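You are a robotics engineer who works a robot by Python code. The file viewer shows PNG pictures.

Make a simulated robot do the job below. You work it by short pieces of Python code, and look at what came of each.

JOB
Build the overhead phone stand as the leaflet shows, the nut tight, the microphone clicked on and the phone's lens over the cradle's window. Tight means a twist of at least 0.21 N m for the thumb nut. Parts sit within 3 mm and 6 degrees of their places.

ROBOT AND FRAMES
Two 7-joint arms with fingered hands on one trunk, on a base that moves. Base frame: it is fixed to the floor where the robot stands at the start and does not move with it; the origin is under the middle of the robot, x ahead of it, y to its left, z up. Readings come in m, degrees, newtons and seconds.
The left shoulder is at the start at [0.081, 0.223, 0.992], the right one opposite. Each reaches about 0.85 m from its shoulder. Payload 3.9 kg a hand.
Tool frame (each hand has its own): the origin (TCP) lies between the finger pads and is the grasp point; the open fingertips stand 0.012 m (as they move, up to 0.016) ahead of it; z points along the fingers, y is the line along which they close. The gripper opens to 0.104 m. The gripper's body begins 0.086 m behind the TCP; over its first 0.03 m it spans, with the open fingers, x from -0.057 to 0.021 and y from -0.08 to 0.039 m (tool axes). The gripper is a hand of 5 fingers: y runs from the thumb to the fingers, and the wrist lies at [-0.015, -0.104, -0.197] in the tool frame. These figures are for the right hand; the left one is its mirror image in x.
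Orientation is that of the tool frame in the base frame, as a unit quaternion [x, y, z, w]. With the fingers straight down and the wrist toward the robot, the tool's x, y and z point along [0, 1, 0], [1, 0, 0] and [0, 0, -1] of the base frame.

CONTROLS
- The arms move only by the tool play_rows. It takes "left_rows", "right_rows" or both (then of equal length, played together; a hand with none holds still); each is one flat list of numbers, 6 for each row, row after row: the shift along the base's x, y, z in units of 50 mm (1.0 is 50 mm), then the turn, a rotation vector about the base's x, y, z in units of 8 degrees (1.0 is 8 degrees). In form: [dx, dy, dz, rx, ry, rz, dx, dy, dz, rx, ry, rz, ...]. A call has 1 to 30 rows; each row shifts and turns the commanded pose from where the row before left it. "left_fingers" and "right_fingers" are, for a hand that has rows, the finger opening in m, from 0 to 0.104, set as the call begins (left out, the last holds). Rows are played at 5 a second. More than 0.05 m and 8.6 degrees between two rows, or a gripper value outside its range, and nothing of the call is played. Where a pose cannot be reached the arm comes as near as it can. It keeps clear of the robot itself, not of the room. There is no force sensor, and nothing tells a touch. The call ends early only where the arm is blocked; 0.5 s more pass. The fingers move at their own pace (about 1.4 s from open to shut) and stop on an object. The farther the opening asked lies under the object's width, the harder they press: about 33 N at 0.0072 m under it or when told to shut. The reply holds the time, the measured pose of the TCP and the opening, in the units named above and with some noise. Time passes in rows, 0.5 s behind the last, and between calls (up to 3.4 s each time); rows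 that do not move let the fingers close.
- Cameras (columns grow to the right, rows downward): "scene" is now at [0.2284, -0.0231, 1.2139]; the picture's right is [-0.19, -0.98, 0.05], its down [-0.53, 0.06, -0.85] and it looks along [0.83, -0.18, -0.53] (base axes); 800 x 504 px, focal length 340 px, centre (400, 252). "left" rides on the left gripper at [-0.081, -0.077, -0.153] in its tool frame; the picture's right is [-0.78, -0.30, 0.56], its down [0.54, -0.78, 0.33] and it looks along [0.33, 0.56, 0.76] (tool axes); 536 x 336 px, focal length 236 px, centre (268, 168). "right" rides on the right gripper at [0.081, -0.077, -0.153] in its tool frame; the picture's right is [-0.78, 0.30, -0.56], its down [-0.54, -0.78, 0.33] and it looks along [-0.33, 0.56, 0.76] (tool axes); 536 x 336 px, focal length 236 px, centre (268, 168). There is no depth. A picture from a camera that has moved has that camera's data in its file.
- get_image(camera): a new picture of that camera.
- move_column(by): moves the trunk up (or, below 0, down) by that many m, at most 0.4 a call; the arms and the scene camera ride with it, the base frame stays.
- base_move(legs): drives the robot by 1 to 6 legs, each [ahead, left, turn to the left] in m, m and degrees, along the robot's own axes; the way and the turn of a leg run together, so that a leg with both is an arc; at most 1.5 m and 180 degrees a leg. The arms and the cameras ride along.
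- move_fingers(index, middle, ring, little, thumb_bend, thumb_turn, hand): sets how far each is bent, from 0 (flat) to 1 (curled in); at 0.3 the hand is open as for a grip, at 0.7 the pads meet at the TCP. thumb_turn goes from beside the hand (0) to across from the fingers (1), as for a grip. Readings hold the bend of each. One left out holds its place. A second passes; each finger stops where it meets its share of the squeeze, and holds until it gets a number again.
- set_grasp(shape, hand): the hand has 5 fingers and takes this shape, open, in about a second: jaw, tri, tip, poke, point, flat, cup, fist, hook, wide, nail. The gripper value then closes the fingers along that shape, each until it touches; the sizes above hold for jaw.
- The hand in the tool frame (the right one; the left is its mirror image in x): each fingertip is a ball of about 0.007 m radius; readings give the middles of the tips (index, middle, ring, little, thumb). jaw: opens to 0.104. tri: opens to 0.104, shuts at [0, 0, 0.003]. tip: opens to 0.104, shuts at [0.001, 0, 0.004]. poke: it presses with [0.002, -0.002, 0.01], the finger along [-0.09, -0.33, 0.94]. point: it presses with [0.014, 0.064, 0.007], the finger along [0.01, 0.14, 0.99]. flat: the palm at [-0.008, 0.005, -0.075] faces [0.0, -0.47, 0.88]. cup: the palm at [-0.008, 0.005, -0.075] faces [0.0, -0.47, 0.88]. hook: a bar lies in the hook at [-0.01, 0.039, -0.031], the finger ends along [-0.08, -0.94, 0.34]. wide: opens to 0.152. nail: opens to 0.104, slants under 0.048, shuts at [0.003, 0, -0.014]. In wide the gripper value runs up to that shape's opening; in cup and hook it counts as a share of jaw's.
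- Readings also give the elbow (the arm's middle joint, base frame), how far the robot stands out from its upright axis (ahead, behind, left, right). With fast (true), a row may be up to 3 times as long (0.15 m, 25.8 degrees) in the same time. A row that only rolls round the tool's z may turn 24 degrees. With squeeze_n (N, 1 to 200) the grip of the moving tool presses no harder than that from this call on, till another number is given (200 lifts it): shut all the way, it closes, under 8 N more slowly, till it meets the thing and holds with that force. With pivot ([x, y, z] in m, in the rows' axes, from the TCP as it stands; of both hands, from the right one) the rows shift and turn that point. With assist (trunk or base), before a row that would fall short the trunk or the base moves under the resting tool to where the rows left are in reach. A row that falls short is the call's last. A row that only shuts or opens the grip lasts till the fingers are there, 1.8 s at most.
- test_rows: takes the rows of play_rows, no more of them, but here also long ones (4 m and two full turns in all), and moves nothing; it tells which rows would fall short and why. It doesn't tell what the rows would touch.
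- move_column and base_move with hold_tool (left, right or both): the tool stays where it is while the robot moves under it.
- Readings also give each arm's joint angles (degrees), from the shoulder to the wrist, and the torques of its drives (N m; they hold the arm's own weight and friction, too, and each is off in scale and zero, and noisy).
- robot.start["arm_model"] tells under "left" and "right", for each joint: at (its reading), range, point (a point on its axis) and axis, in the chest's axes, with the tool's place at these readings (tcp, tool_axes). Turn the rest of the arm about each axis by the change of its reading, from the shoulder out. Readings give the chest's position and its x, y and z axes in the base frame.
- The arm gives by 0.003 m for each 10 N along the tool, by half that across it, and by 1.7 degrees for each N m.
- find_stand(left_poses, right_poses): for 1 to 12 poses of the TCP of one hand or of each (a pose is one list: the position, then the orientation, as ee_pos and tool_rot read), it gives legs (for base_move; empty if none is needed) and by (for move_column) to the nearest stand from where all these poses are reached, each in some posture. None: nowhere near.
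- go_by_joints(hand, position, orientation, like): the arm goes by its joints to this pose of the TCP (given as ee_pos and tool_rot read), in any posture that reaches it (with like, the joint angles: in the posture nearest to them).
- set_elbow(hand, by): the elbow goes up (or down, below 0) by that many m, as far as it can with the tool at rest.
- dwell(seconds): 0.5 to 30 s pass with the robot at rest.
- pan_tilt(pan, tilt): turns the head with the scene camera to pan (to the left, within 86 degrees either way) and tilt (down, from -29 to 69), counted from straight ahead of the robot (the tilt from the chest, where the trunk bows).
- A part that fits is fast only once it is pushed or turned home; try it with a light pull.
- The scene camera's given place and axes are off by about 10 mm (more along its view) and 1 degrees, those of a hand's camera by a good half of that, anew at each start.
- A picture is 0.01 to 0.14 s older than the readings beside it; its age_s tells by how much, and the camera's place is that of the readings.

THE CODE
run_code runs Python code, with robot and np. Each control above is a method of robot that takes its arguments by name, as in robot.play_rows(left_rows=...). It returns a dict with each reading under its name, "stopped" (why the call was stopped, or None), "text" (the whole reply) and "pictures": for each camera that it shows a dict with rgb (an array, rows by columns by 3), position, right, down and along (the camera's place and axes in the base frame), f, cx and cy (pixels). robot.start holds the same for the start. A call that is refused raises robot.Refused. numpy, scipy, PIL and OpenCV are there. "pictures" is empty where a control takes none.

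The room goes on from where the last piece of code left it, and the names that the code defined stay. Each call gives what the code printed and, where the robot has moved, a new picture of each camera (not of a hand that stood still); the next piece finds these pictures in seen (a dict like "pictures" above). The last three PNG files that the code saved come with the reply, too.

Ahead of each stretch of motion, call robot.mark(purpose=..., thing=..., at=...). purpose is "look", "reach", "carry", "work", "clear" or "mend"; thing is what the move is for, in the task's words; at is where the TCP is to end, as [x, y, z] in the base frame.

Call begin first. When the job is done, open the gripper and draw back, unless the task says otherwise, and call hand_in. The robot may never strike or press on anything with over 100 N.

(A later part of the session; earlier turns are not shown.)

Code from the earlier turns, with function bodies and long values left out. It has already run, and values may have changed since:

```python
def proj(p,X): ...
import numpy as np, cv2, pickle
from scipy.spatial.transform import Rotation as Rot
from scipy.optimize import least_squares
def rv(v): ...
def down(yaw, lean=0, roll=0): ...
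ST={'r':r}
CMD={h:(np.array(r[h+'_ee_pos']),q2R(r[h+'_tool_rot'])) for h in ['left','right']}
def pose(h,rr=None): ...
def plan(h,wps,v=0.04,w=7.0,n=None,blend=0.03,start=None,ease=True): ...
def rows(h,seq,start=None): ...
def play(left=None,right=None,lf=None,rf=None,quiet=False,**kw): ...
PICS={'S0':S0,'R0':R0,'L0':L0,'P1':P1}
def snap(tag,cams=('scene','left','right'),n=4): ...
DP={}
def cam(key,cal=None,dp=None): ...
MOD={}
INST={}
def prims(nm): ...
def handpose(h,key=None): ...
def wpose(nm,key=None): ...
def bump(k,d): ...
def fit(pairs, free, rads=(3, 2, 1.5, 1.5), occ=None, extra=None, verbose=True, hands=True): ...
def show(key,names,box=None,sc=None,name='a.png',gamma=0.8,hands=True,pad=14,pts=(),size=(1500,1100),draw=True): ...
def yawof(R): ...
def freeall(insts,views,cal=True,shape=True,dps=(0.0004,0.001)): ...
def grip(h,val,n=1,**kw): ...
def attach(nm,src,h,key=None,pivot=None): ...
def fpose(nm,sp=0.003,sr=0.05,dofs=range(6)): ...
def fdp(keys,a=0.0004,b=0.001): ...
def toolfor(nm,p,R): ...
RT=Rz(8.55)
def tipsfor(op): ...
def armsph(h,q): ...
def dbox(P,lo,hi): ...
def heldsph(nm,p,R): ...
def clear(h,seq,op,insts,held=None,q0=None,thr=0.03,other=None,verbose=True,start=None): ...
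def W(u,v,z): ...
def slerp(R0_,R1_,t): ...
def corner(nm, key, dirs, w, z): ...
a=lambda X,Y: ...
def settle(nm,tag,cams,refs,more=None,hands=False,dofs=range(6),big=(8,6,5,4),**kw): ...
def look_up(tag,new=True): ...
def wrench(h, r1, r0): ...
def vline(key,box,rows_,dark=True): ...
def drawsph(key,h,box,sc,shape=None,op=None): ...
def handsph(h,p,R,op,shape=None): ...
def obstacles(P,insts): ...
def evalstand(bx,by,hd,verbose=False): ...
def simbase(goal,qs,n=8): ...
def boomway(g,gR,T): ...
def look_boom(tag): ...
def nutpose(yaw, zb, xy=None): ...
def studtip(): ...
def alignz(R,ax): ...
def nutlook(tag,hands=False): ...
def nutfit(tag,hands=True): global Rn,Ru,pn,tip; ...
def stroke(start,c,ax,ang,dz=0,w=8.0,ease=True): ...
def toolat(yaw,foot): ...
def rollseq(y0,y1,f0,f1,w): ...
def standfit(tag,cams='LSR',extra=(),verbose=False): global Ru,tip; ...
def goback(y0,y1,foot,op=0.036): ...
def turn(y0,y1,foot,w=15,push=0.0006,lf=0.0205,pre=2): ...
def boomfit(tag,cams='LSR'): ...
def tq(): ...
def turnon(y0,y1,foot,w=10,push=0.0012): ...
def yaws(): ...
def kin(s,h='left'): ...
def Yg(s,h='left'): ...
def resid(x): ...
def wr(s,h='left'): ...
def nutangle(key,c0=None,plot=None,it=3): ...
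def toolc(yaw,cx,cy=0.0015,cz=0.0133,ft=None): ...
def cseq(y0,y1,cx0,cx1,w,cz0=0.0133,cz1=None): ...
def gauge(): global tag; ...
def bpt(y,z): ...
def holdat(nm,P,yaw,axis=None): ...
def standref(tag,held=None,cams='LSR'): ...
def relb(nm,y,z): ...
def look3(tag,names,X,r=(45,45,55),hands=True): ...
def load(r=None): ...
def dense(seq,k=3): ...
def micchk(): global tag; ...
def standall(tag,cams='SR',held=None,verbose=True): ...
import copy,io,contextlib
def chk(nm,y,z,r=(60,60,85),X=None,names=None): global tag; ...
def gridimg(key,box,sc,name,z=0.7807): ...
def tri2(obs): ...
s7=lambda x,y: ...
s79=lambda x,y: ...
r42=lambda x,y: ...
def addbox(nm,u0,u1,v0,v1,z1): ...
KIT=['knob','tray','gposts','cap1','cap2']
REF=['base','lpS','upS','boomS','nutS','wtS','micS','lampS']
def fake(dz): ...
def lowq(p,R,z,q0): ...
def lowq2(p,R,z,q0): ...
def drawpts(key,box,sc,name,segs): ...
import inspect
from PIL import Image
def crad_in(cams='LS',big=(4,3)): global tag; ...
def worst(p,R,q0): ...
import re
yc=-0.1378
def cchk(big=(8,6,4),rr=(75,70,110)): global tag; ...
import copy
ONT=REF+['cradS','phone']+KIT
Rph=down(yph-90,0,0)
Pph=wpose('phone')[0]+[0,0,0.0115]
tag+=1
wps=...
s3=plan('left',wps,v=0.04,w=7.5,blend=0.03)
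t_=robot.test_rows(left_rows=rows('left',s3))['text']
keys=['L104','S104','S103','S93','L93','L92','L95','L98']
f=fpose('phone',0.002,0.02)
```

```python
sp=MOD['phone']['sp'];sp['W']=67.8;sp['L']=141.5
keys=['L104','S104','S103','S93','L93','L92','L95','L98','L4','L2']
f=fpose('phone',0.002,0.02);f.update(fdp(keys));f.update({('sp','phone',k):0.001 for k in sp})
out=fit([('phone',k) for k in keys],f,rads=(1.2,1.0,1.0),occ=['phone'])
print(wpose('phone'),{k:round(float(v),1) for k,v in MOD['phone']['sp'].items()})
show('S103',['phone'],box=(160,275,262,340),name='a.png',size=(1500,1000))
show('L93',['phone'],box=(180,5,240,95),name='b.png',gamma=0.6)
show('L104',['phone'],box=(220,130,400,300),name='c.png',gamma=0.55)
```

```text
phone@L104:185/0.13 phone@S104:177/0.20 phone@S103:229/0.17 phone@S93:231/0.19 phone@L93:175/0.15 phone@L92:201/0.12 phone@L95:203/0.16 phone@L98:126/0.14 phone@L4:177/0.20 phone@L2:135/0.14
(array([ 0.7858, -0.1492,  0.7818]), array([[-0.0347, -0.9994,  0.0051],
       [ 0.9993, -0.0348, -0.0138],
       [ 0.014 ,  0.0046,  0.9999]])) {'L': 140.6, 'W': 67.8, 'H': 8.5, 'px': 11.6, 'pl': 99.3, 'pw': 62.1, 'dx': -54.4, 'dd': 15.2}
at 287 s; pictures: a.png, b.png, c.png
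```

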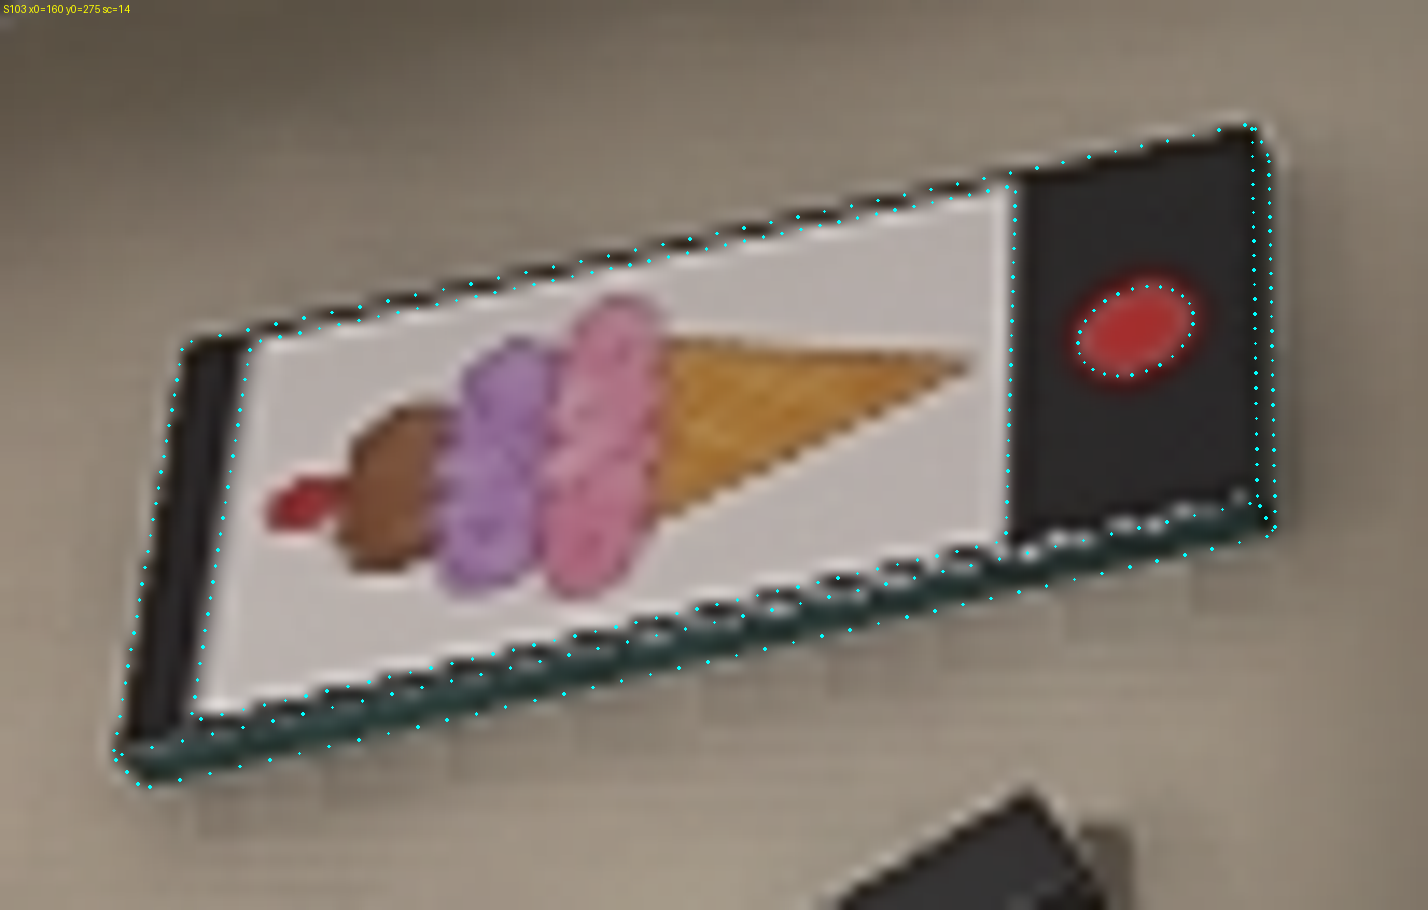

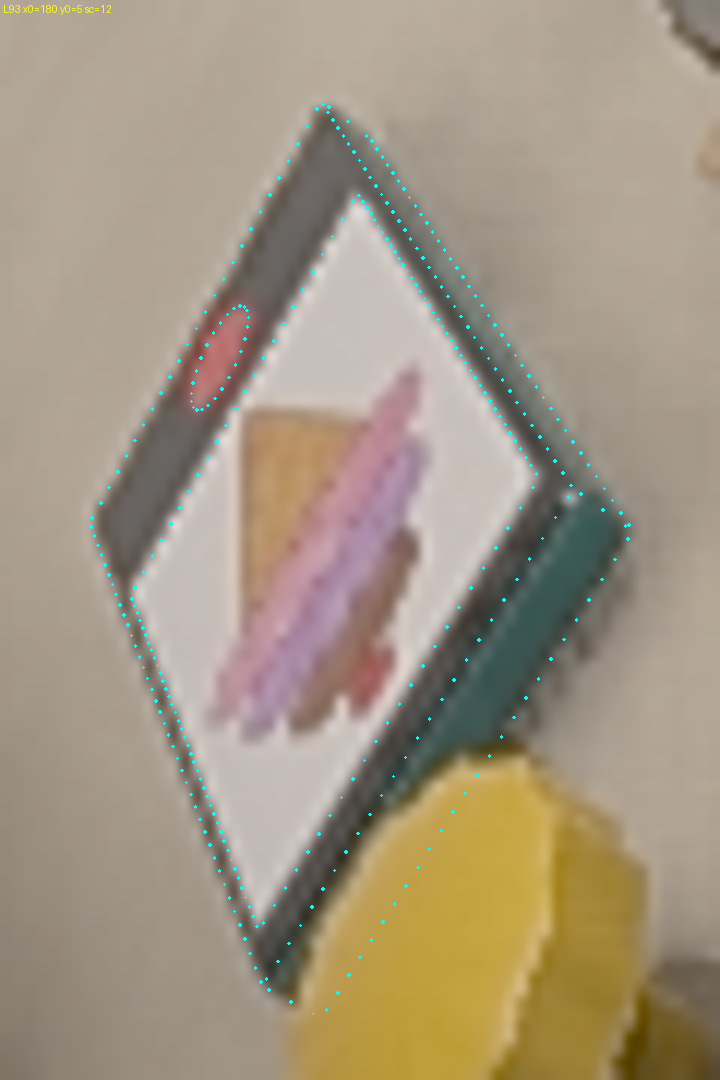

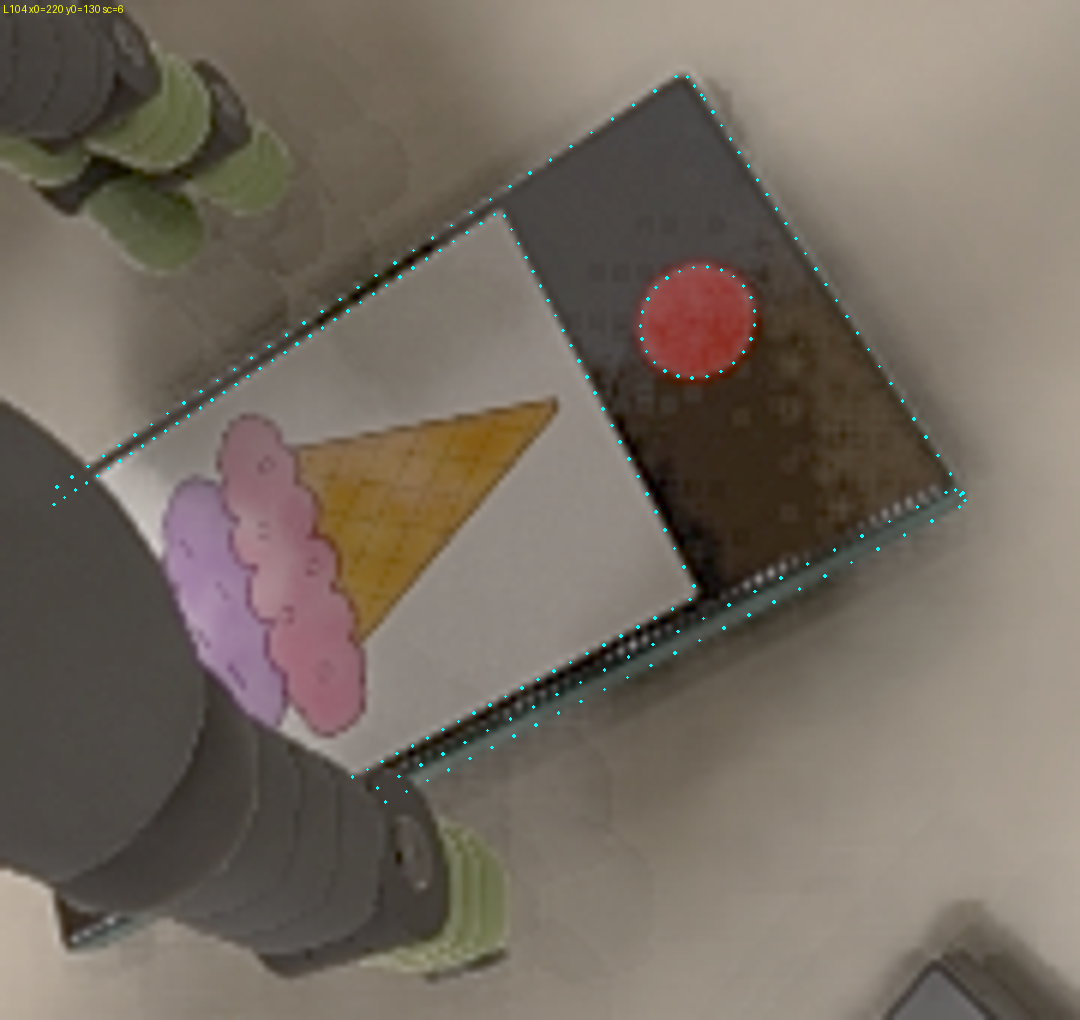

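```python
pp,Rp_=wpose('phone');yph=yawof(Rp_)
Rph=down(yph-90,0,0);Rph=Rph@rv(np.radians([0.4,0,0]))
if Rph[2,1]<0:Rph=down(yph-90,0,0)@rv(np.radians([-0.4,0,0]))
Rph=rv(np.radians(0.6)*-Rp_[:,1])@Rph
print(Rph.round(3),Rp_[:,0])
Pph=np.r_[pp[:2],0.7917]+Rp_[:,0]*[1,1,0]*0.001
pm,Rm=pose('left');pc,Rc=CMD['left']
Tg=(Pph+(pc-pm)*[0.7,0.7,1],Rph)
seq=plan('left',[Tg],n=3)
clear('left',seq,0.089,ONT)
r=play(left=seq);load()
tag=105;snap(tag,('left','scene'))
settle('phone',tag,'LS',[],hands=True,dofs=[0,1,5],big=(3,))
pp,Rp_=wpose('phone');ph,Rh=pose('left')
for t in np.array(ST['r']['left_fingertips'])[[0,1,4]]:print((Rp_.T@(ph+Rh@t-pp)*1e3).round(1),((ph+Rh@t)[2]-0.7807).round(4))
show('L%d'%tag,['phone'],box=(200,100,420,310),name='a.png',gamma=0.55);tag+=1
```

```text
[[-0.035  0.999  0.007]
 [ 0.999  0.035  0.011]
 [ 0.01   0.007 -1.   ]] [-0.0347  0.9993  0.014 ]
left 3 rows; joint margin (np.float64(33.0), np.int64(4), 0) end q [ 43.  64. -53. 110.  34. -69.  64.] elb [0.49 0.1  1.01] 
   {'table/ttip': '1@2', 'table/tip': '2@2', 'phone/ttip': '9@2', 'phone/tip': '11@2', 'cap1/ttip': '14@1', 'tray/ttip': '14@2', 'tray/thumb': '17@2', 'table/fing': '17@2', 'phone/fing': '18@2'}
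t 287.5 stopped None chest [0.2135, -0.3559, 1.1301]
left [ 0.7887 -0.1491  0.7907] err mm [ 2.1 -1.  -2.2] deg [-0.12  0.23 -0.04] open 0.0897 bend [0.36, 0.36, 0.95, 0.96, 0.35, 0.98] 
   q [43.0, 64.4, -52.5, 110.1, 34.5, -68.6, 64.1] elb [0.4911, 0.0988, 1.0119] tq [10.42, 9.34, 5.91, 3.53, -0.62, 0.49, 0.11]
F [-0.2 -0.4  0.6] M [0.15 0.12 0.08]
phone@L105:172/0.18 phone@S105:160/0.18
phone d [-0.29 -0.24 -0.  ] sd [0.41 0.39 0.13]
total change mm [0.27 0.41 0.  ] deg [ 0.   -0.   -0.05]
[ -9.6 -55.1   5.5] 0.0063
[  7.5 -52.7   5.7] 0.0067
[ 0.  50.3  5.7] 0.007
at 288 s; pictures: scene, left, a.png
```

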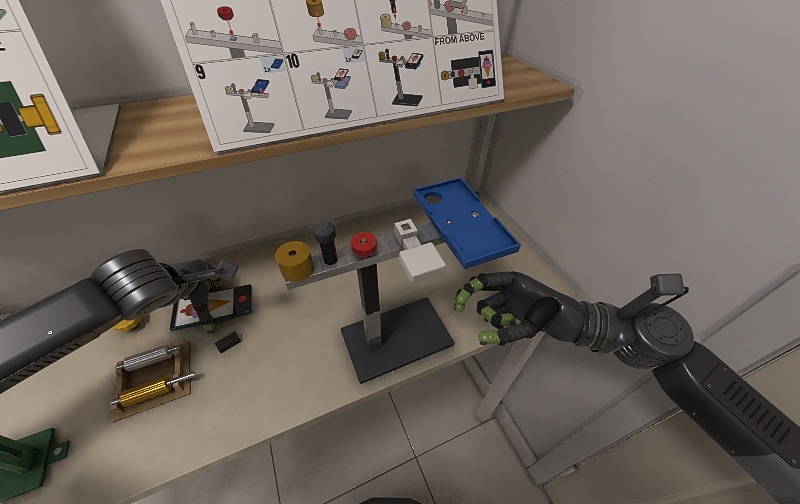

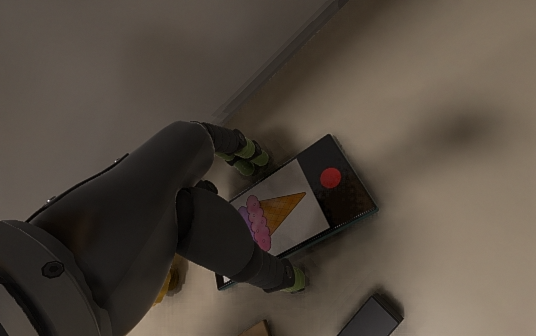

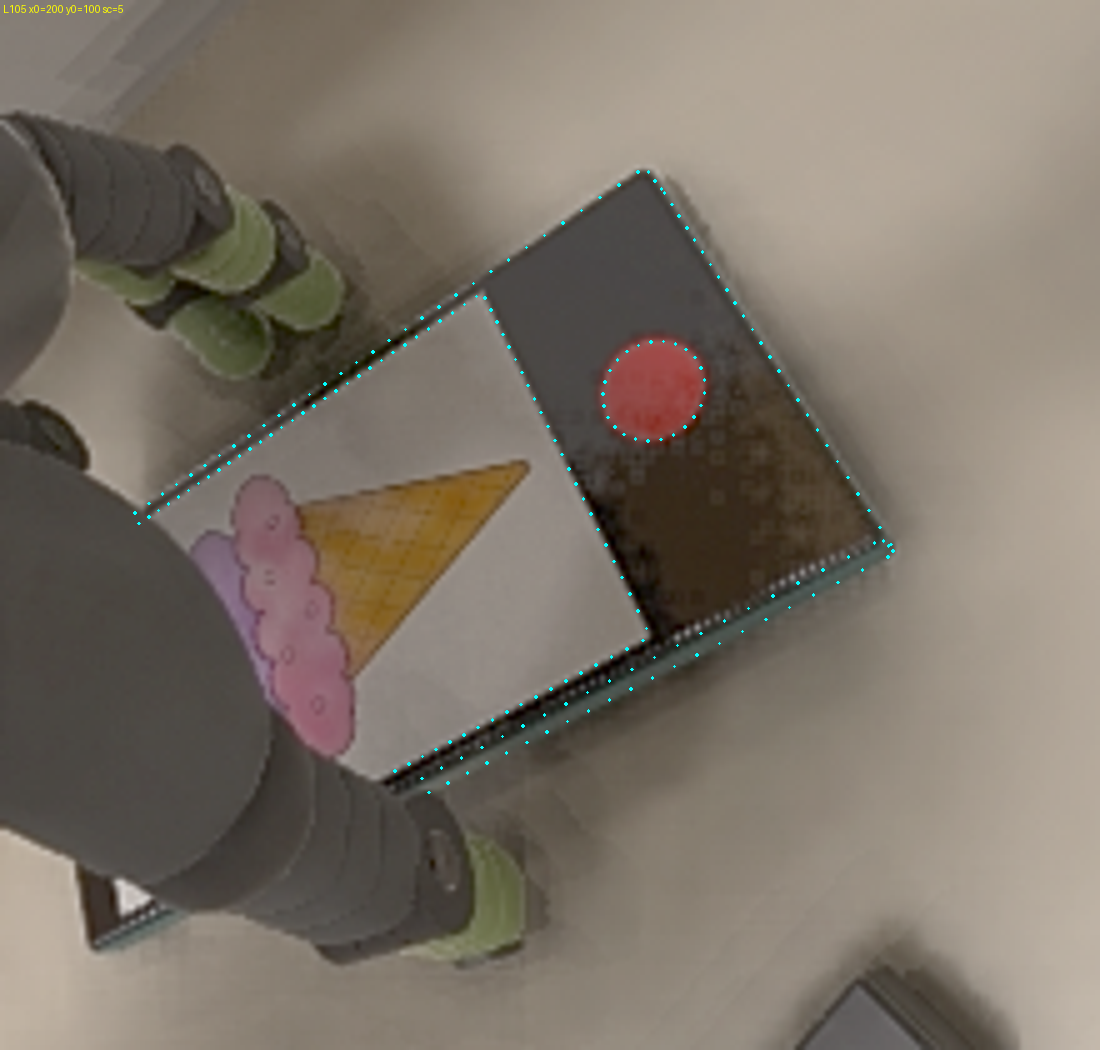

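```python
r=grip('left',0.0612,n=3);load()
snap(tag,('left','scene'))
attach('phH','phone','left',key='L105',pivot=[0,0,0.004])
def ph_in(cams='LS',big=(5,4,3),new=True):
    global tag
    if new:snap(tag,('left','scene'))
    with contextlib.redirect_stdout(io.StringIO()): settle('phH',tag,cams,[],hands=True,big=big)
    o=INST['phH'];ph,Rh=pose('left');pc_,Rc_=wpose('phH');tag+=1
    print('t',ST['r']['time_s'],'pitch/roll/yaw in tool',np.degrees(np.arcsin([o['R'][2,0],o['R'][2,1],o['R'][1,0]])).round(2),'p in tool',(o['p']*1e3).round(1),'world',pc_,np.degrees(Rc_[2,:2]).round(2),'open',ST['r']['left_opening'])
    print([(Rc_.T@(ph+Rh@t-pc_)*1e3).round(1).tolist() for t in np.array(ST['r']['left_fingertips'])[[0,1,4]]])
ph_in(new=False)
show('L%d'%(tag-1),['phH'],box=(200,100,420,310),name='a.png',gamma=0.55)
```

```text
t 289.3 stopped None chest [0.2136, -0.3559, 1.1301]
left [ 0.7889 -0.149   0.791 ] err mm [ 2.3 -0.9 -1.9] deg [-0.12  0.23 -0.04] open 0.0641 bend [0.46, 0.46, 1.0, 1.0, 0.45, 0.99] 
   q [43.1, 64.4, -52.5, 110.1, 34.5, -68.5, 64.1] elb [0.4911, 0.0988, 1.0119] tq [11.03, 8.43, 6.02, 3.81, -0.48, 0.34, 0.08]
F [ 0.1  1.  -0.7] M [-0.19 -0.17 -0.09]
t 289.3 pitch/roll/yaw in tool [-0.11 -1.17  0.14] p in tool [ 0.5 -0.8  9.9] world [ 0.7881 -0.1484  0.7811] [0.59 1.  ] open 0.0641
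[[-9.8, -39.3, 6.7], [7.0, -38.7, 7.0], [-0.1, 41.3, 6.3]]
at 289 s; pictures: scene, left, a.png
```

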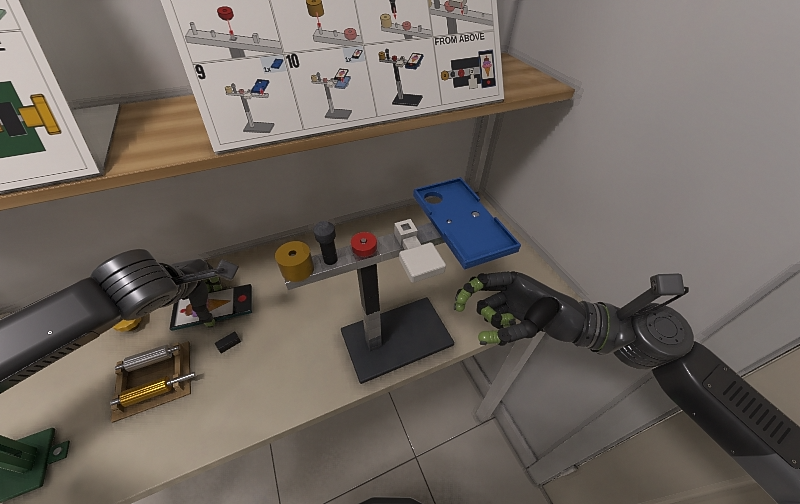

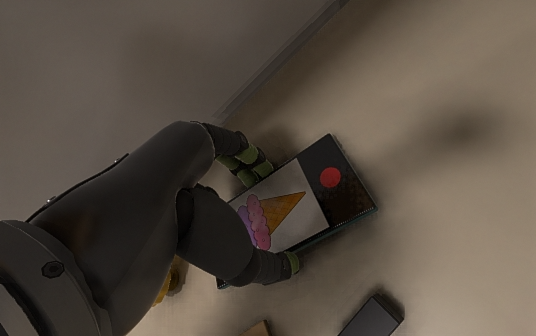

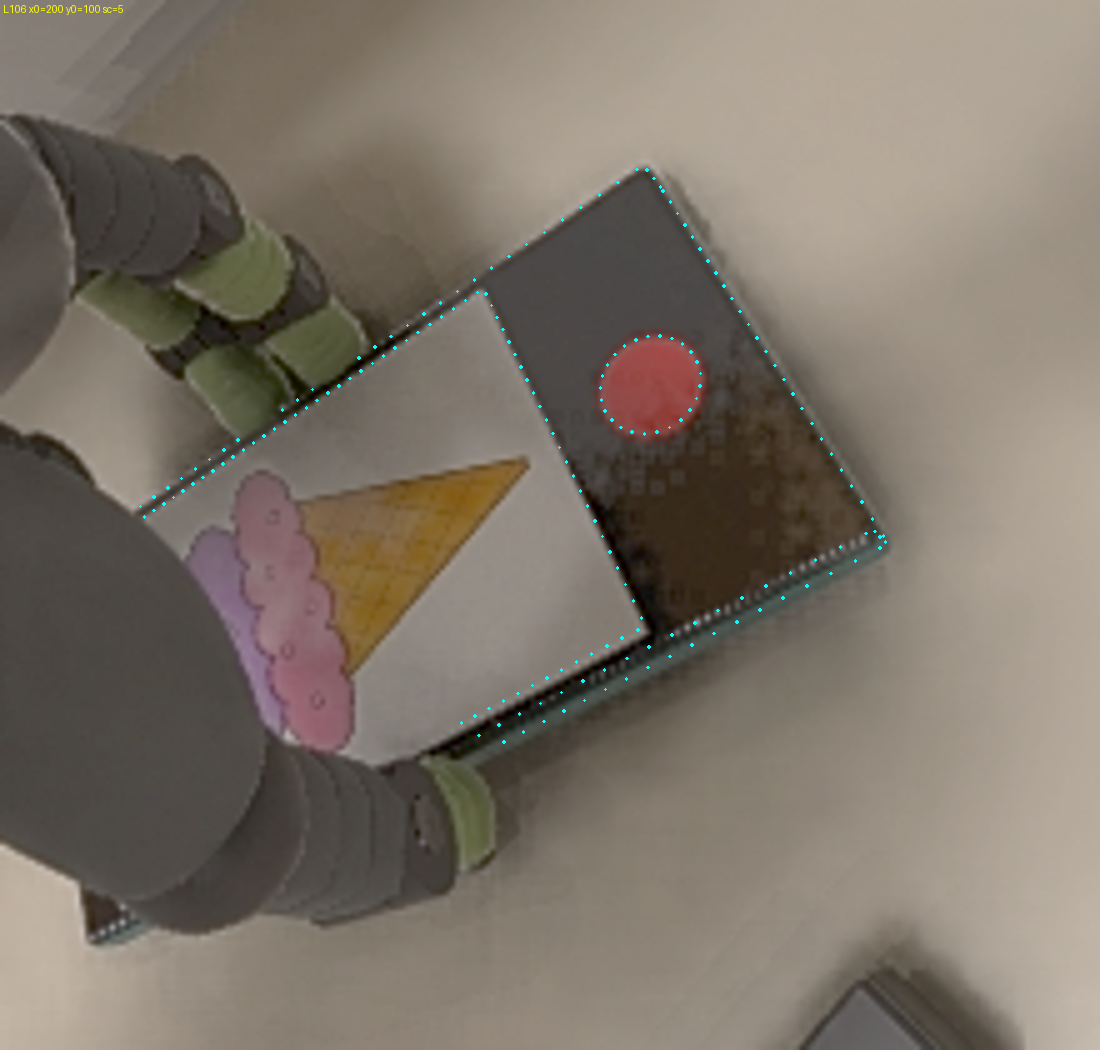

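```python
def resid_of(nm,keys):
    buf=io.StringIO()
    with contextlib.redirect_stdout(buf): fit([(nm,k) for k in keys],fpose(nm,0.001,0.02),rads=(1.2,1.0),occ=[nm])
    s=buf.getvalue();m=re.findall(r'(\d+)/([\d.]+)',s);m=m[-len(keys):]
    return sum(int(a)*(0.6-float(b)) for a,b in m),s.strip()
def ph_multi(keys,offs=(-0.002,-0.001,0,0.001,0.002)):
    sv=copy.deepcopy(INST['phH']);best=None
    for dy in offs:
        for dz in (-0.001,0.001):
            INST['phH']=copy.deepcopy(sv);INST['phH']['p']=sv['p']+sv['R']@[0,dy,dz]
            for rads in [(2,2),(1.5,1.5)]:fit([('phH',k) for k in keys],fpose('phH',0.001,0.02),rads=rads,occ=['phH'],verbose=False)
            sc,s=resid_of('phH',keys)
            if best is None or sc>best[0]:best=(sc,s,copy.deepcopy(INST['phH']))
    INST['phH']=best[2];print(best[1])
def ph_rep():
    o=INST['phH'];ph,Rh=pose('left');pc_,Rc_=wpose('phH')
    print('t',ST['r']['time_s'],'pitch/roll/yaw in tool',np.degrees(np.arcsin([o['R'][2,0],o['R'][2,1],o['R'][1,0]])).round(2),'p in tool',(o['p']*1e3).round(1),'world',pc_,np.degrees(Rc_[2,:2]).round(2),'open',ST['r']['left_opening'])
    print([(Rc_.T@(ph+Rh@t-pc_)*1e3).round(1).tolist() for t in np.array(ST['r']['left_fingertips'])[[0,1,4]]])
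for k in ['L106','S106']:DP.pop(k,None)
ph_multi(['L106','S106']);ph_rep()
ONT=REF+['cradS']+KIT
pcs,Rcs=wpose('cradS')
Pf=pcs+Rcs@[0,0,0.0075]
Th=toolfor('phH',Pf+Rcs[:,2]*0.014,Rcs)
print(Th[0],Th[0]@RT)
p0_,R0g=CMD['left']
sL=plan('left',[(p0_+[0,0,0.016],R0g)],n=3)
wps=[(p0_+W(-0.006,0,0.045),R0g),(W(0.675,-0.285,0.865),down(-10,0,0)),(W(0.62,-0.305,0.95),down(-30,0,0)),(W(0.595,-0.315,1.08),down(-52,0,0)),(W(0.572,-0.38,1.135),down(-64,0,0)),(W(0.56,-0.52,1.135),down(-80,0,0)),(Th[0]+W(0,0.012,0.04),Th[1]),Th]
s4=plan('left',wps,v=0.043,w=7.5,blend=0.03,start=sL[-1])
q4=clear('left',dense(s4,2),0.064,ONT,held='phH');print(len(s4))
t_=robot.test_rows(left_rows=rows('left',sL+s4))['text'];print(t_)
```

```text
phH@L106:152/0.23 phH@S106:152/0.23
t 289.3 pitch/roll/yaw in tool [ 0.18 -0.93  0.39] p in tool [ 0.8  0.3 11.5] world [ 0.7892 -0.1481  0.7795] [0.3  0.77] open 0.0641
[[-9.9, -38.2, 8.1], [6.9, -37.6, 8.4], [-0.6, 42.4, 8.0]]
[ 0.6422 -0.5648  1.0736] [ 0.5511 -0.654   1.0736]
left 36 rows; joint margin (np.float64(7.0), np.int64(4), 9) end q [ 89.  11. -57.  91.  78. -83.   9.] elb [ 0.64 -0.19  1.11] 
   {'cradS/held': '10@35', 'cradS/ttip': '13@35', 'cradS/tip': '13@35', 'boomS/held': '16@35', 'tray/held': '17@0', 'shelf/upper': '18@26', 'boomS/ttip': '21@35', 'boomS/tip': '21@35', 'leaf/upper': '22@26', 'shelf/palm': '22@11', 'tray/ttip': '23@0', 'lampS/ttip': '23@35', 'shelf/fing': '24@12', 'micS/ttip': '27@26', 'cradS/fing': '28@35', 'shelf/held': '28@16', 'shelf/wrist': '29@0', 'micS/held': '29@22', 'lampS/held': '29@35', 'micS/tip': '30@21', 'wtS/held': '30@16'}
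19
every row is in reach
left fingertips at the last pose, as now bent (base frame): [[0.639, -0.604, 1.069], [0.656, -0.602, 1.069], [0.666, -0.554, 1.136], [0.677, -0.552, 1.141], [0.638, -0.524, 1.067]]
at 289 s; pictures: scene
```

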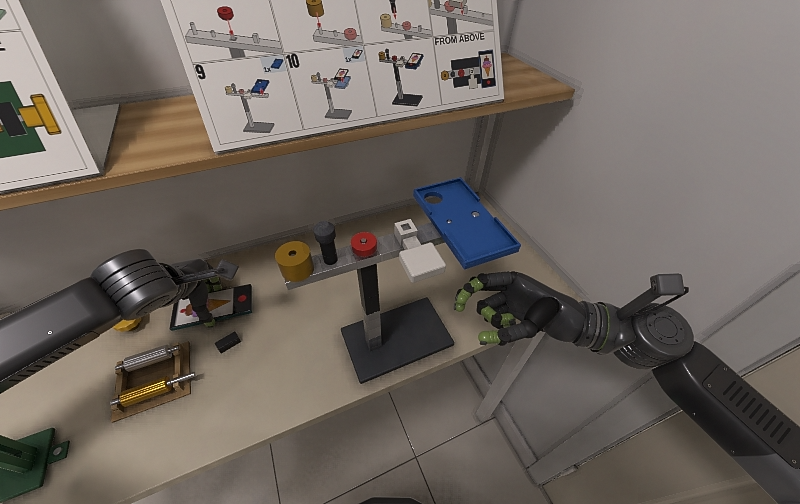

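```python
import cv2
from scipy.ndimage import map_coordinates as mc, gaussian_filter as gf
# texture of the phone's face from the hover picture, in phone coordinates
def facepts(step=0.0007):
    xs=np.arange(-0.066,0.066,step);ys=np.arange(-0.030,0.030,step);Xg,Yg_=np.meshgrid(xs,ys)
    return np.c_[Xg.ravel(),Yg_.ravel(),np.full(Xg.size,0.0085)],Xg.shape
FP,FS=facepts()
def projn(c,X):
    d=(X-c['position'])@c['R'];return np.c_[c['cx']+c['f']*d[:,0]/d[:,2],c['cy']+c['f']*d[:,1]/d[:,2]]
print(proj(cam('L104'),wpose('phone')[0]),projn(cam('L104'),wpose('phone')[0][None]))
PO=proj(cam('L104'),wpose('phone')[0])-projn(cam('L104'),wpose('phone')[0][None])[0]
def tex(key,p,R,sg=0.7):
    c=cam(key);uv=projn(c,p+FP@R.T)+PO;im=c['rgb'].astype(float)
    return np.stack([mc(gf(im[...,i],sg),[uv[:,1],uv[:,0]],order=1) for i in range(3)],1),uv
t104,uv=tex('L104',*wpose('phone'));t105,uv5=tex('L105',*wpose('phone'));t103,_=tex('S103',*wpose('phone'))
ims=[np.clip(t.reshape(*FS,3)*g,0,255).astype(np.uint8) for t,g in[(t104,2),(t105,2),(t103,1.3)]]
Image.fromarray(np.vstack(ims)).resize((FS[1]*4,FS[0]*12),Image.BICUBIC).save('a.png')
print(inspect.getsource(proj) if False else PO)
```

```text
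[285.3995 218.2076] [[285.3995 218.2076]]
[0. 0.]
at 289 s; pictures: a.png
```

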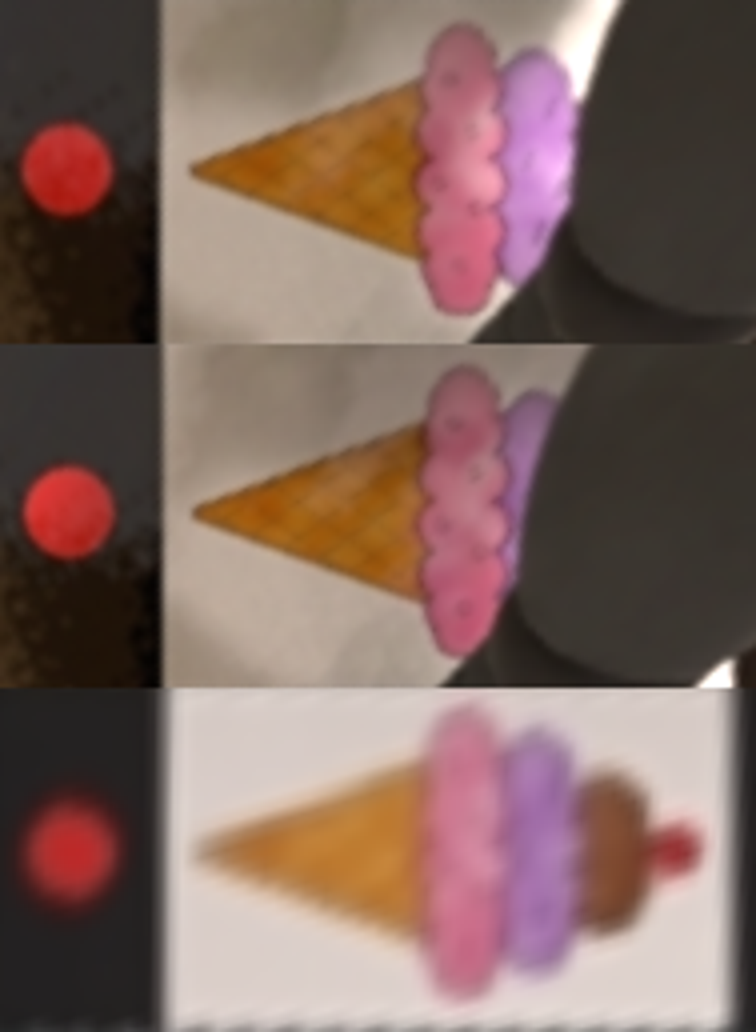

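```python
def feat(t,sg):
    t=t.reshape(*FS,3)+12;l=np.log(t);f=np.stack([l[...,0]-l[...,1],l[...,1]-l[...,2],0.4*l.mean(2)],2)
    return np.stack([gf(f[...,i],sg)-gf(f[...,i],sg*3+2) for i in range(3)],2)
TPL=tex('L105',*wpose('phone'))[0]
MK=((FP[:,0]<0.012)&(FP[:,0]>-0.064)&(np.abs(FP[:,1])<0.028)).reshape(FS)
def track(nm,key,dofs=range(6),prior=(0.004,0.08)):
    o=INST[nm];c=cam(key);im=[gf(c['rgb'][...,i].astype(float),0.7) for i in range(3)];dofs=list(dofs)
    p0,R0_=wpose(nm,key);x=np.zeros(len(dofs))
    def P(x):
        d=np.zeros(6);d[dofs]=x;return p0+R0_@d[:3],R0_@rv(d[3:]),d
    for sg in (4,2,1):
        T_=feat(TPL,sg)[MK]
        def f(x):
            p,R,d=P(x);uv=projn(c,p+FP@R.T);t=np.stack([mc(a,[uv[:,1],uv[:,0]],order=1,mode='nearest') for a in im],1)
            return np.r_[((feat(t,sg)[MK]-T_).ravel())/0.15,d[:3]/prior[0],d[3:]/prior[1]]
        sol=least_squares(f,x,x_scale=[0.001 if i<3 else 0.01 for i in dofs],diff_step=None,loss='soft_l1',f_scale=0.3,jac=lambda x:np.stack([(f(x+e)-f(x-e))/(2*e.max()) for e in np.diag([0.0001 if i<3 else 0.002 for i in dofs])],1),max_nfev=15);x=sol.x
    p,R,d=P(x);print('track',key,(d[:3]*1e3).round(2),np.degrees(d[3:]).round(2),'rms',(np.std(sol.fun)*0.15).round(4));return p,R
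def setw(nm,p,R,key):
    ph,Rh=handpose(INST[nm]['frame'],key);INST[nm]['p']=Rh.T@(p-ph);INST[nm]['R']=Rh.T@R
track('phone','L104')
p_,R_=track('phone','L106');print(p_)
setw('phH',p_,R_,'L106');ph_rep()
show('L106',['phH'],box=(200,100,420,310),name='a.png',gamma=0.55)
```

```text
track L104 [-0.4   0.42  0.39] [-0.32 -0.23  0.09] rms 0.0257
track L106 [ 0.21 -0.52  1.34] [ 0.17  0.05 -0.13] rms 0.0193
[ 0.7866 -0.1486  0.7832]
t 289.3 pitch/roll/yaw in tool [-0.26 -0.61  0.13] p in tool [ 0.4 -2.3  7.8] world [ 0.7866 -0.1486  0.7832] [0.74 0.44] open 0.0641
[[-9.7, -40.9, 4.3], [7.1, -40.4, 4.5], [-0.0, 39.7, 4.6]]
at 289 s; pictures: a.png
```

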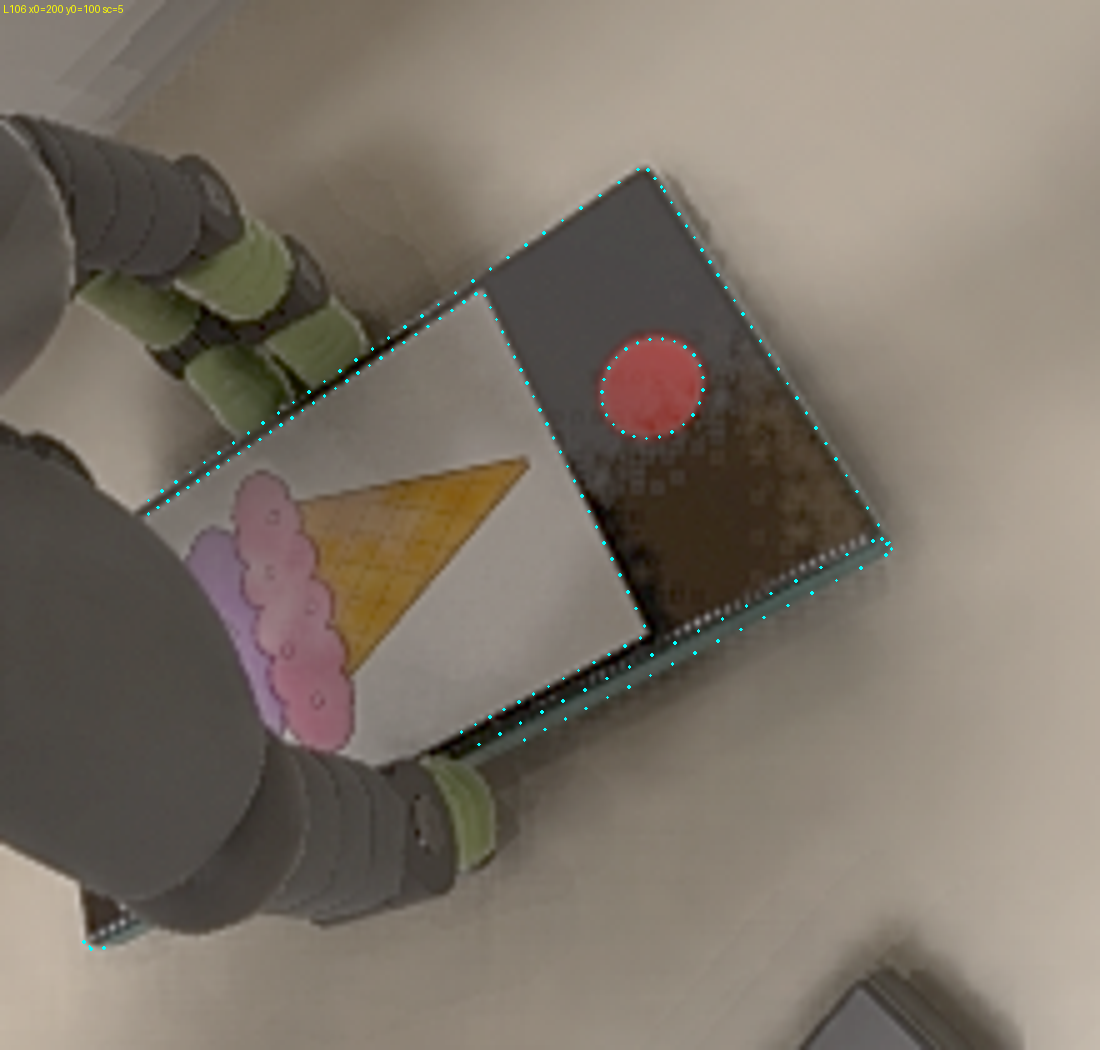

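```python
robot.mark(purpose='carry',thing='phone',at=[float(x) for x in toolfor('phH',Pf,Rcs)[0]])
r=play(left=sL);load()
snap(tag,('left','scene'));k='L%d'%tag
p_,R_=track('phH',k);setw('phH',p_,R_,k);ph_rep()
show(k,['phH'],box=(200,100,420,310),name='a.png',gamma=0.55);tag+=1
```

```text
t 290.4 stopped None chest [0.2137, -0.3558, 1.1301]
left [ 0.788  -0.1479  0.8099] err mm [1.4 0.2 1. ] deg [-0.12  0.23 -0.04] open 0.0639 bend [0.46, 0.47, 1.0, 1.0, 0.45, 0.99] 
   q [44.3, 65.3, -51.5, 111.6, 36.4, -70.4, 63.3] elb [0.493, 0.0984, 1.0175] tq [11.79, 8.63, 6.77, 3.51, -0.65, 0.51, 0.09]
F [-1.1  0.6 -1.9] M [-0.08 -0.28 -0.  ]
track L107 [-1.22  0.48 -3.77] [-0.35  0.02  0.44] rms 0.0237
t 290.4 pitch/roll/yaw in tool [-0.25 -0.26 -0.31] p in tool [-0.8 -2.8 11.6] world [ 0.7852 -0.1487  0.7983] [0.73 0.09] open 0.0639
[[-7.3, -40.6, 7.8], [10.4, -41.1, 8.1], [1.0, 38.0, 9.1]]
at 290 s; pictures: scene, left, a.png
```

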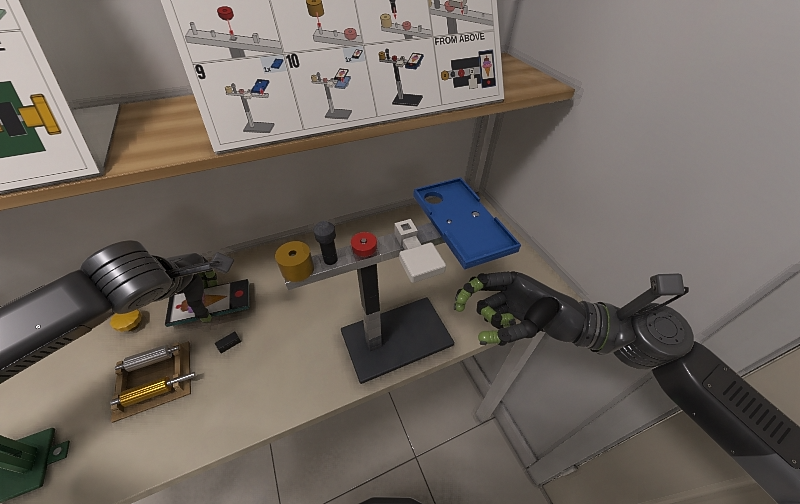

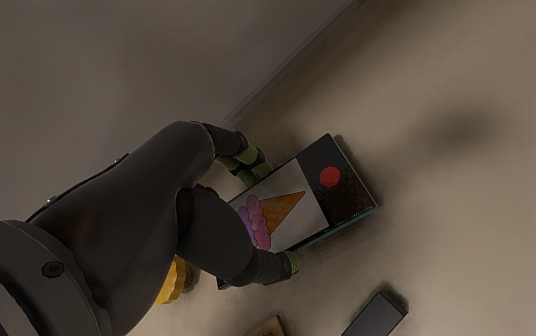

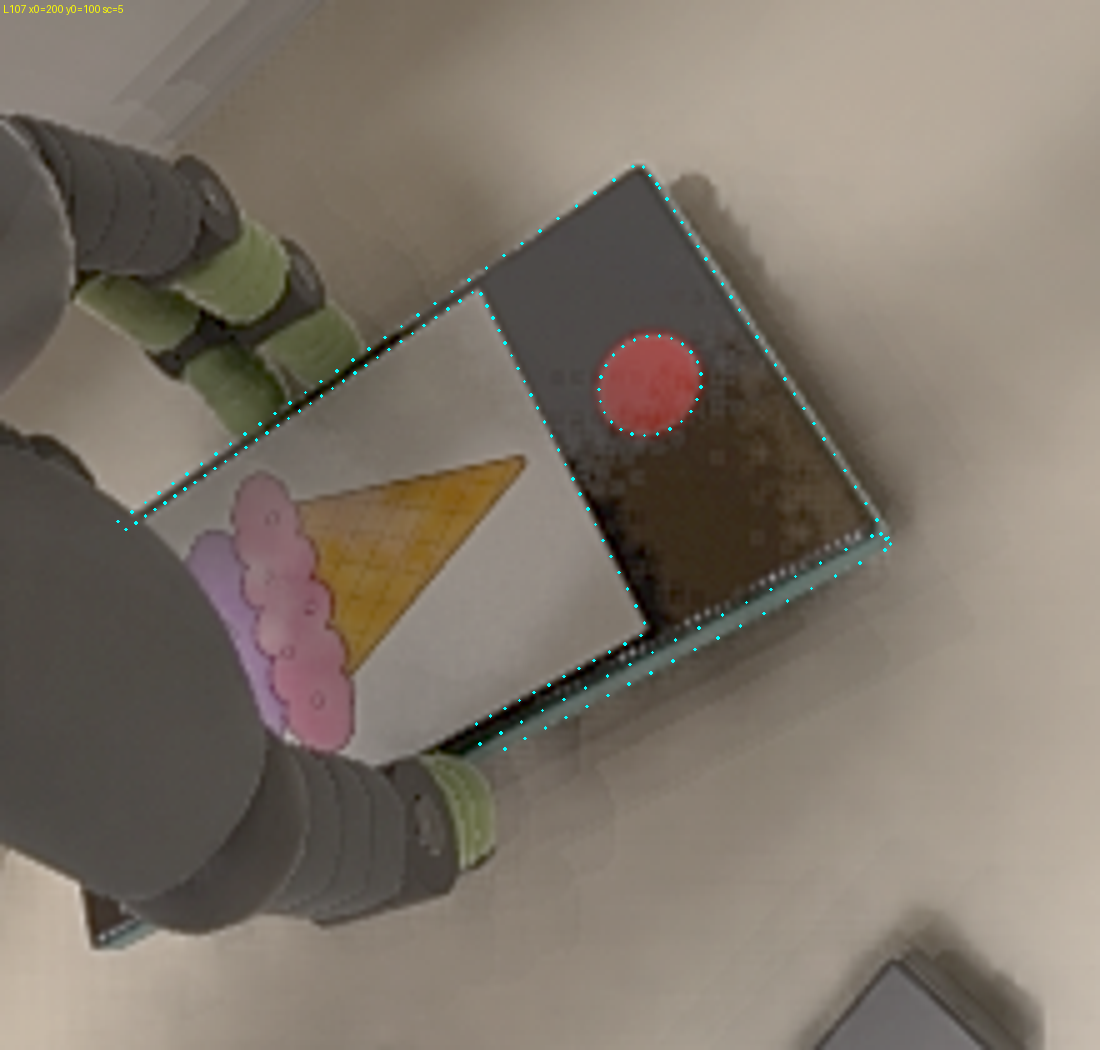

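```python
ts_,Rs_=[],[]
for k in PICS:
    if k[0]=='L' and 'st' in PICS[k] and int(k[1:])>10:
        d=DP.pop(k,None);c=cam(k);ph,Rh=handpose('left',k);ts_.append(Rh.T@(c['position']-ph));Rs_.append(Rh.T@c['R'])
        if d is not None:DP[k]=d
tC=np.mean(ts_,0);RC=Rot.from_matrix(np.array(Rs_)).mean().as_matrix();print(tC,np.std(ts_,0))
print((np.array(ts_[-6:])-tC).round(4))
def intool(key,p,R):
    c=cam(key);pc_=c['R'].T@(p-c['position']);return tC+RC@pc_,RC@c['R'].T@R
for k in ['L106','L107']:
    p_,R_=track('phH',k);pt,Rt=intool(k,p_,R_);print(k,(pt*1e3).round(2),np.degrees(np.arcsin([Rt[2,0],Rt[2,1],Rt[1,0]])).round(2))
    print([(Rt.T@(t-pt)*1e3).round(1).tolist() for t in np.array(PICS[k]['st']['left_fingertips'])[[0,1,4]]])
```

```text
[-0.0802 -0.0788 -0.1563] [0.0012 0.0013 0.0009]
[[ 0.0002 -0.0008  0.0002]
 [-0.0007 -0.0011 -0.0002]
 [-0.0002  0.0022  0.    ]
 [ 0.0011 -0.     -0.0022]
 [ 0.0011 -0.0001 -0.0021]
 [-0.     -0.0007  0.002 ]]
track L106 [ 1.22 -0.51  3.76] [ 0.35 -0.02 -0.44] rms 0.0193
L106 [-0.45 -2.23  9.82] [-0.35 -0.64  0.17]
[[-8.8, -40.8, 6.3], [8.0, -40.2, 6.5], [0.9, 39.8, 6.6]]
track L107 [ 0. -0. -0.] [-0. -0.  0.] rms 0.0237
L107 [-0.4  -2.25  9.45] [-0.36 -0.27 -0.34]
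[[-7.7, -40.0, 5.7], [10.0, -40.5, 6.0], [0.7, 38.6, 7.0]]
at 290 s; pictures: none, as the robot has not moved
```

```python
INST['phH']['p'],INST['phH']['R']=pt,Rt
Th=toolfor('phH',Pf+Rcs[:,2]*0.0155,Rcs)
wps=[(p0_+W(-0.006,0,0.045),R0g),(W(0.675,-0.285,0.865),down(-10,0,0)),(W(0.62,-0.305,0.95),down(-30,0,0)),(W(0.595,-0.315,1.08),down(-52,0,0)),(W(0.572,-0.38,1.135),down(-64,0,0)),(W(0.56,-0.52,1.135),down(-80,0,0)),(Th[0]+W(0,0.012,0.04),Th[1]),Th]
s4=plan('left',wps,v=0.042,w=7.5,blend=0.03)
q4=clear('left',dense(s4,2),0.064,ONT,held='phH');print(len(s4))
t_=robot.test_rows(left_rows=rows('left',s4))['text']
if 'every row is in reach' in t_:
    r=play(left=s4);load();snap(tag);k='L%d'%tag
    p_,R_=track('phH',k);pt,Rt=intool(k,p_,R_);print(k,(pt*1e3).round(2),np.degrees(np.arcsin([Rt[2,0],Rt[2,1],Rt[1,0]])).round(2))
    print([(Rt.T@(t-pt)*1e3).round(1).tolist() for t in np.array(PICS[k]['st']['left_fingertips'])[[0,1,4]]])
    setw('phH',p_,R_,k)
    look3(tag,['cradS','phH'],bpt(yc,0.025),r=(85,70,110))
else:print(t_)
```

```text
left 38 rows; joint margin (np.float64(7.0), np.int64(4), 10) end q [ 90.  10. -57.  89.  79. -84.   7.] elb [ 0.64 -0.2   1.11] 
   {'cradS/held': '11@37', 'cradS/ttip': '13@37', 'cradS/tip': '13@37', 'tray/held': '17@0', 'boomS/held': '17@37', 'shelf/upper': '18@27', 'boomS/ttip': '19@37', 'boomS/tip': '21@37', 'leaf/upper': '22@27', 'tray/ttip': '22@0', 'shelf/palm': '22@12', 'shelf/fing': '23@12', 'lampS/ttip': '26@37', 'micS/ttip': '27@27', 'cradS/fing': '28@37', 'shelf/wrist': '28@0', 'lampS/held': '29@37', 'micS/tip': '29@23', 'shelf/held': '30@17'}
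20
t 295.6 stopped None chest [0.2151, -0.3577, 1.1288]
left [ 0.6429 -0.5678  1.069 ] err mm [-0.9 -0.4 -4.1] deg [0.2  0.04 0.04] open 0.0639 bend [0.46, 0.47, 1.0, 1.0, 0.45, 0.99] 
   q [89.9, 10.8, -57.5, 90.7, 79.1, -83.7, 8.2] elb [0.6355, -0.1945, 1.1097] tq [17.33, 0.86, 6.62, 2.38, -0.03, 1.06, 0.06]
F [ 0.1 -0.8 -0.9] M [0.27 0.02 0.05]
track L108 [0.88 0.51 1.43] [ 0.42 -1.3  -0.64] rms 0.0286
L108 [-0.33 -2.19  9.89] [-1.61 -0.66  0.25]
[[-7.6, -38.9, 6.0], [8.7, -39.8, 5.9], [0.4, 38.7, 7.1]]
at 296 s; pictures: scene, left, a.png, b.png, c.png
```

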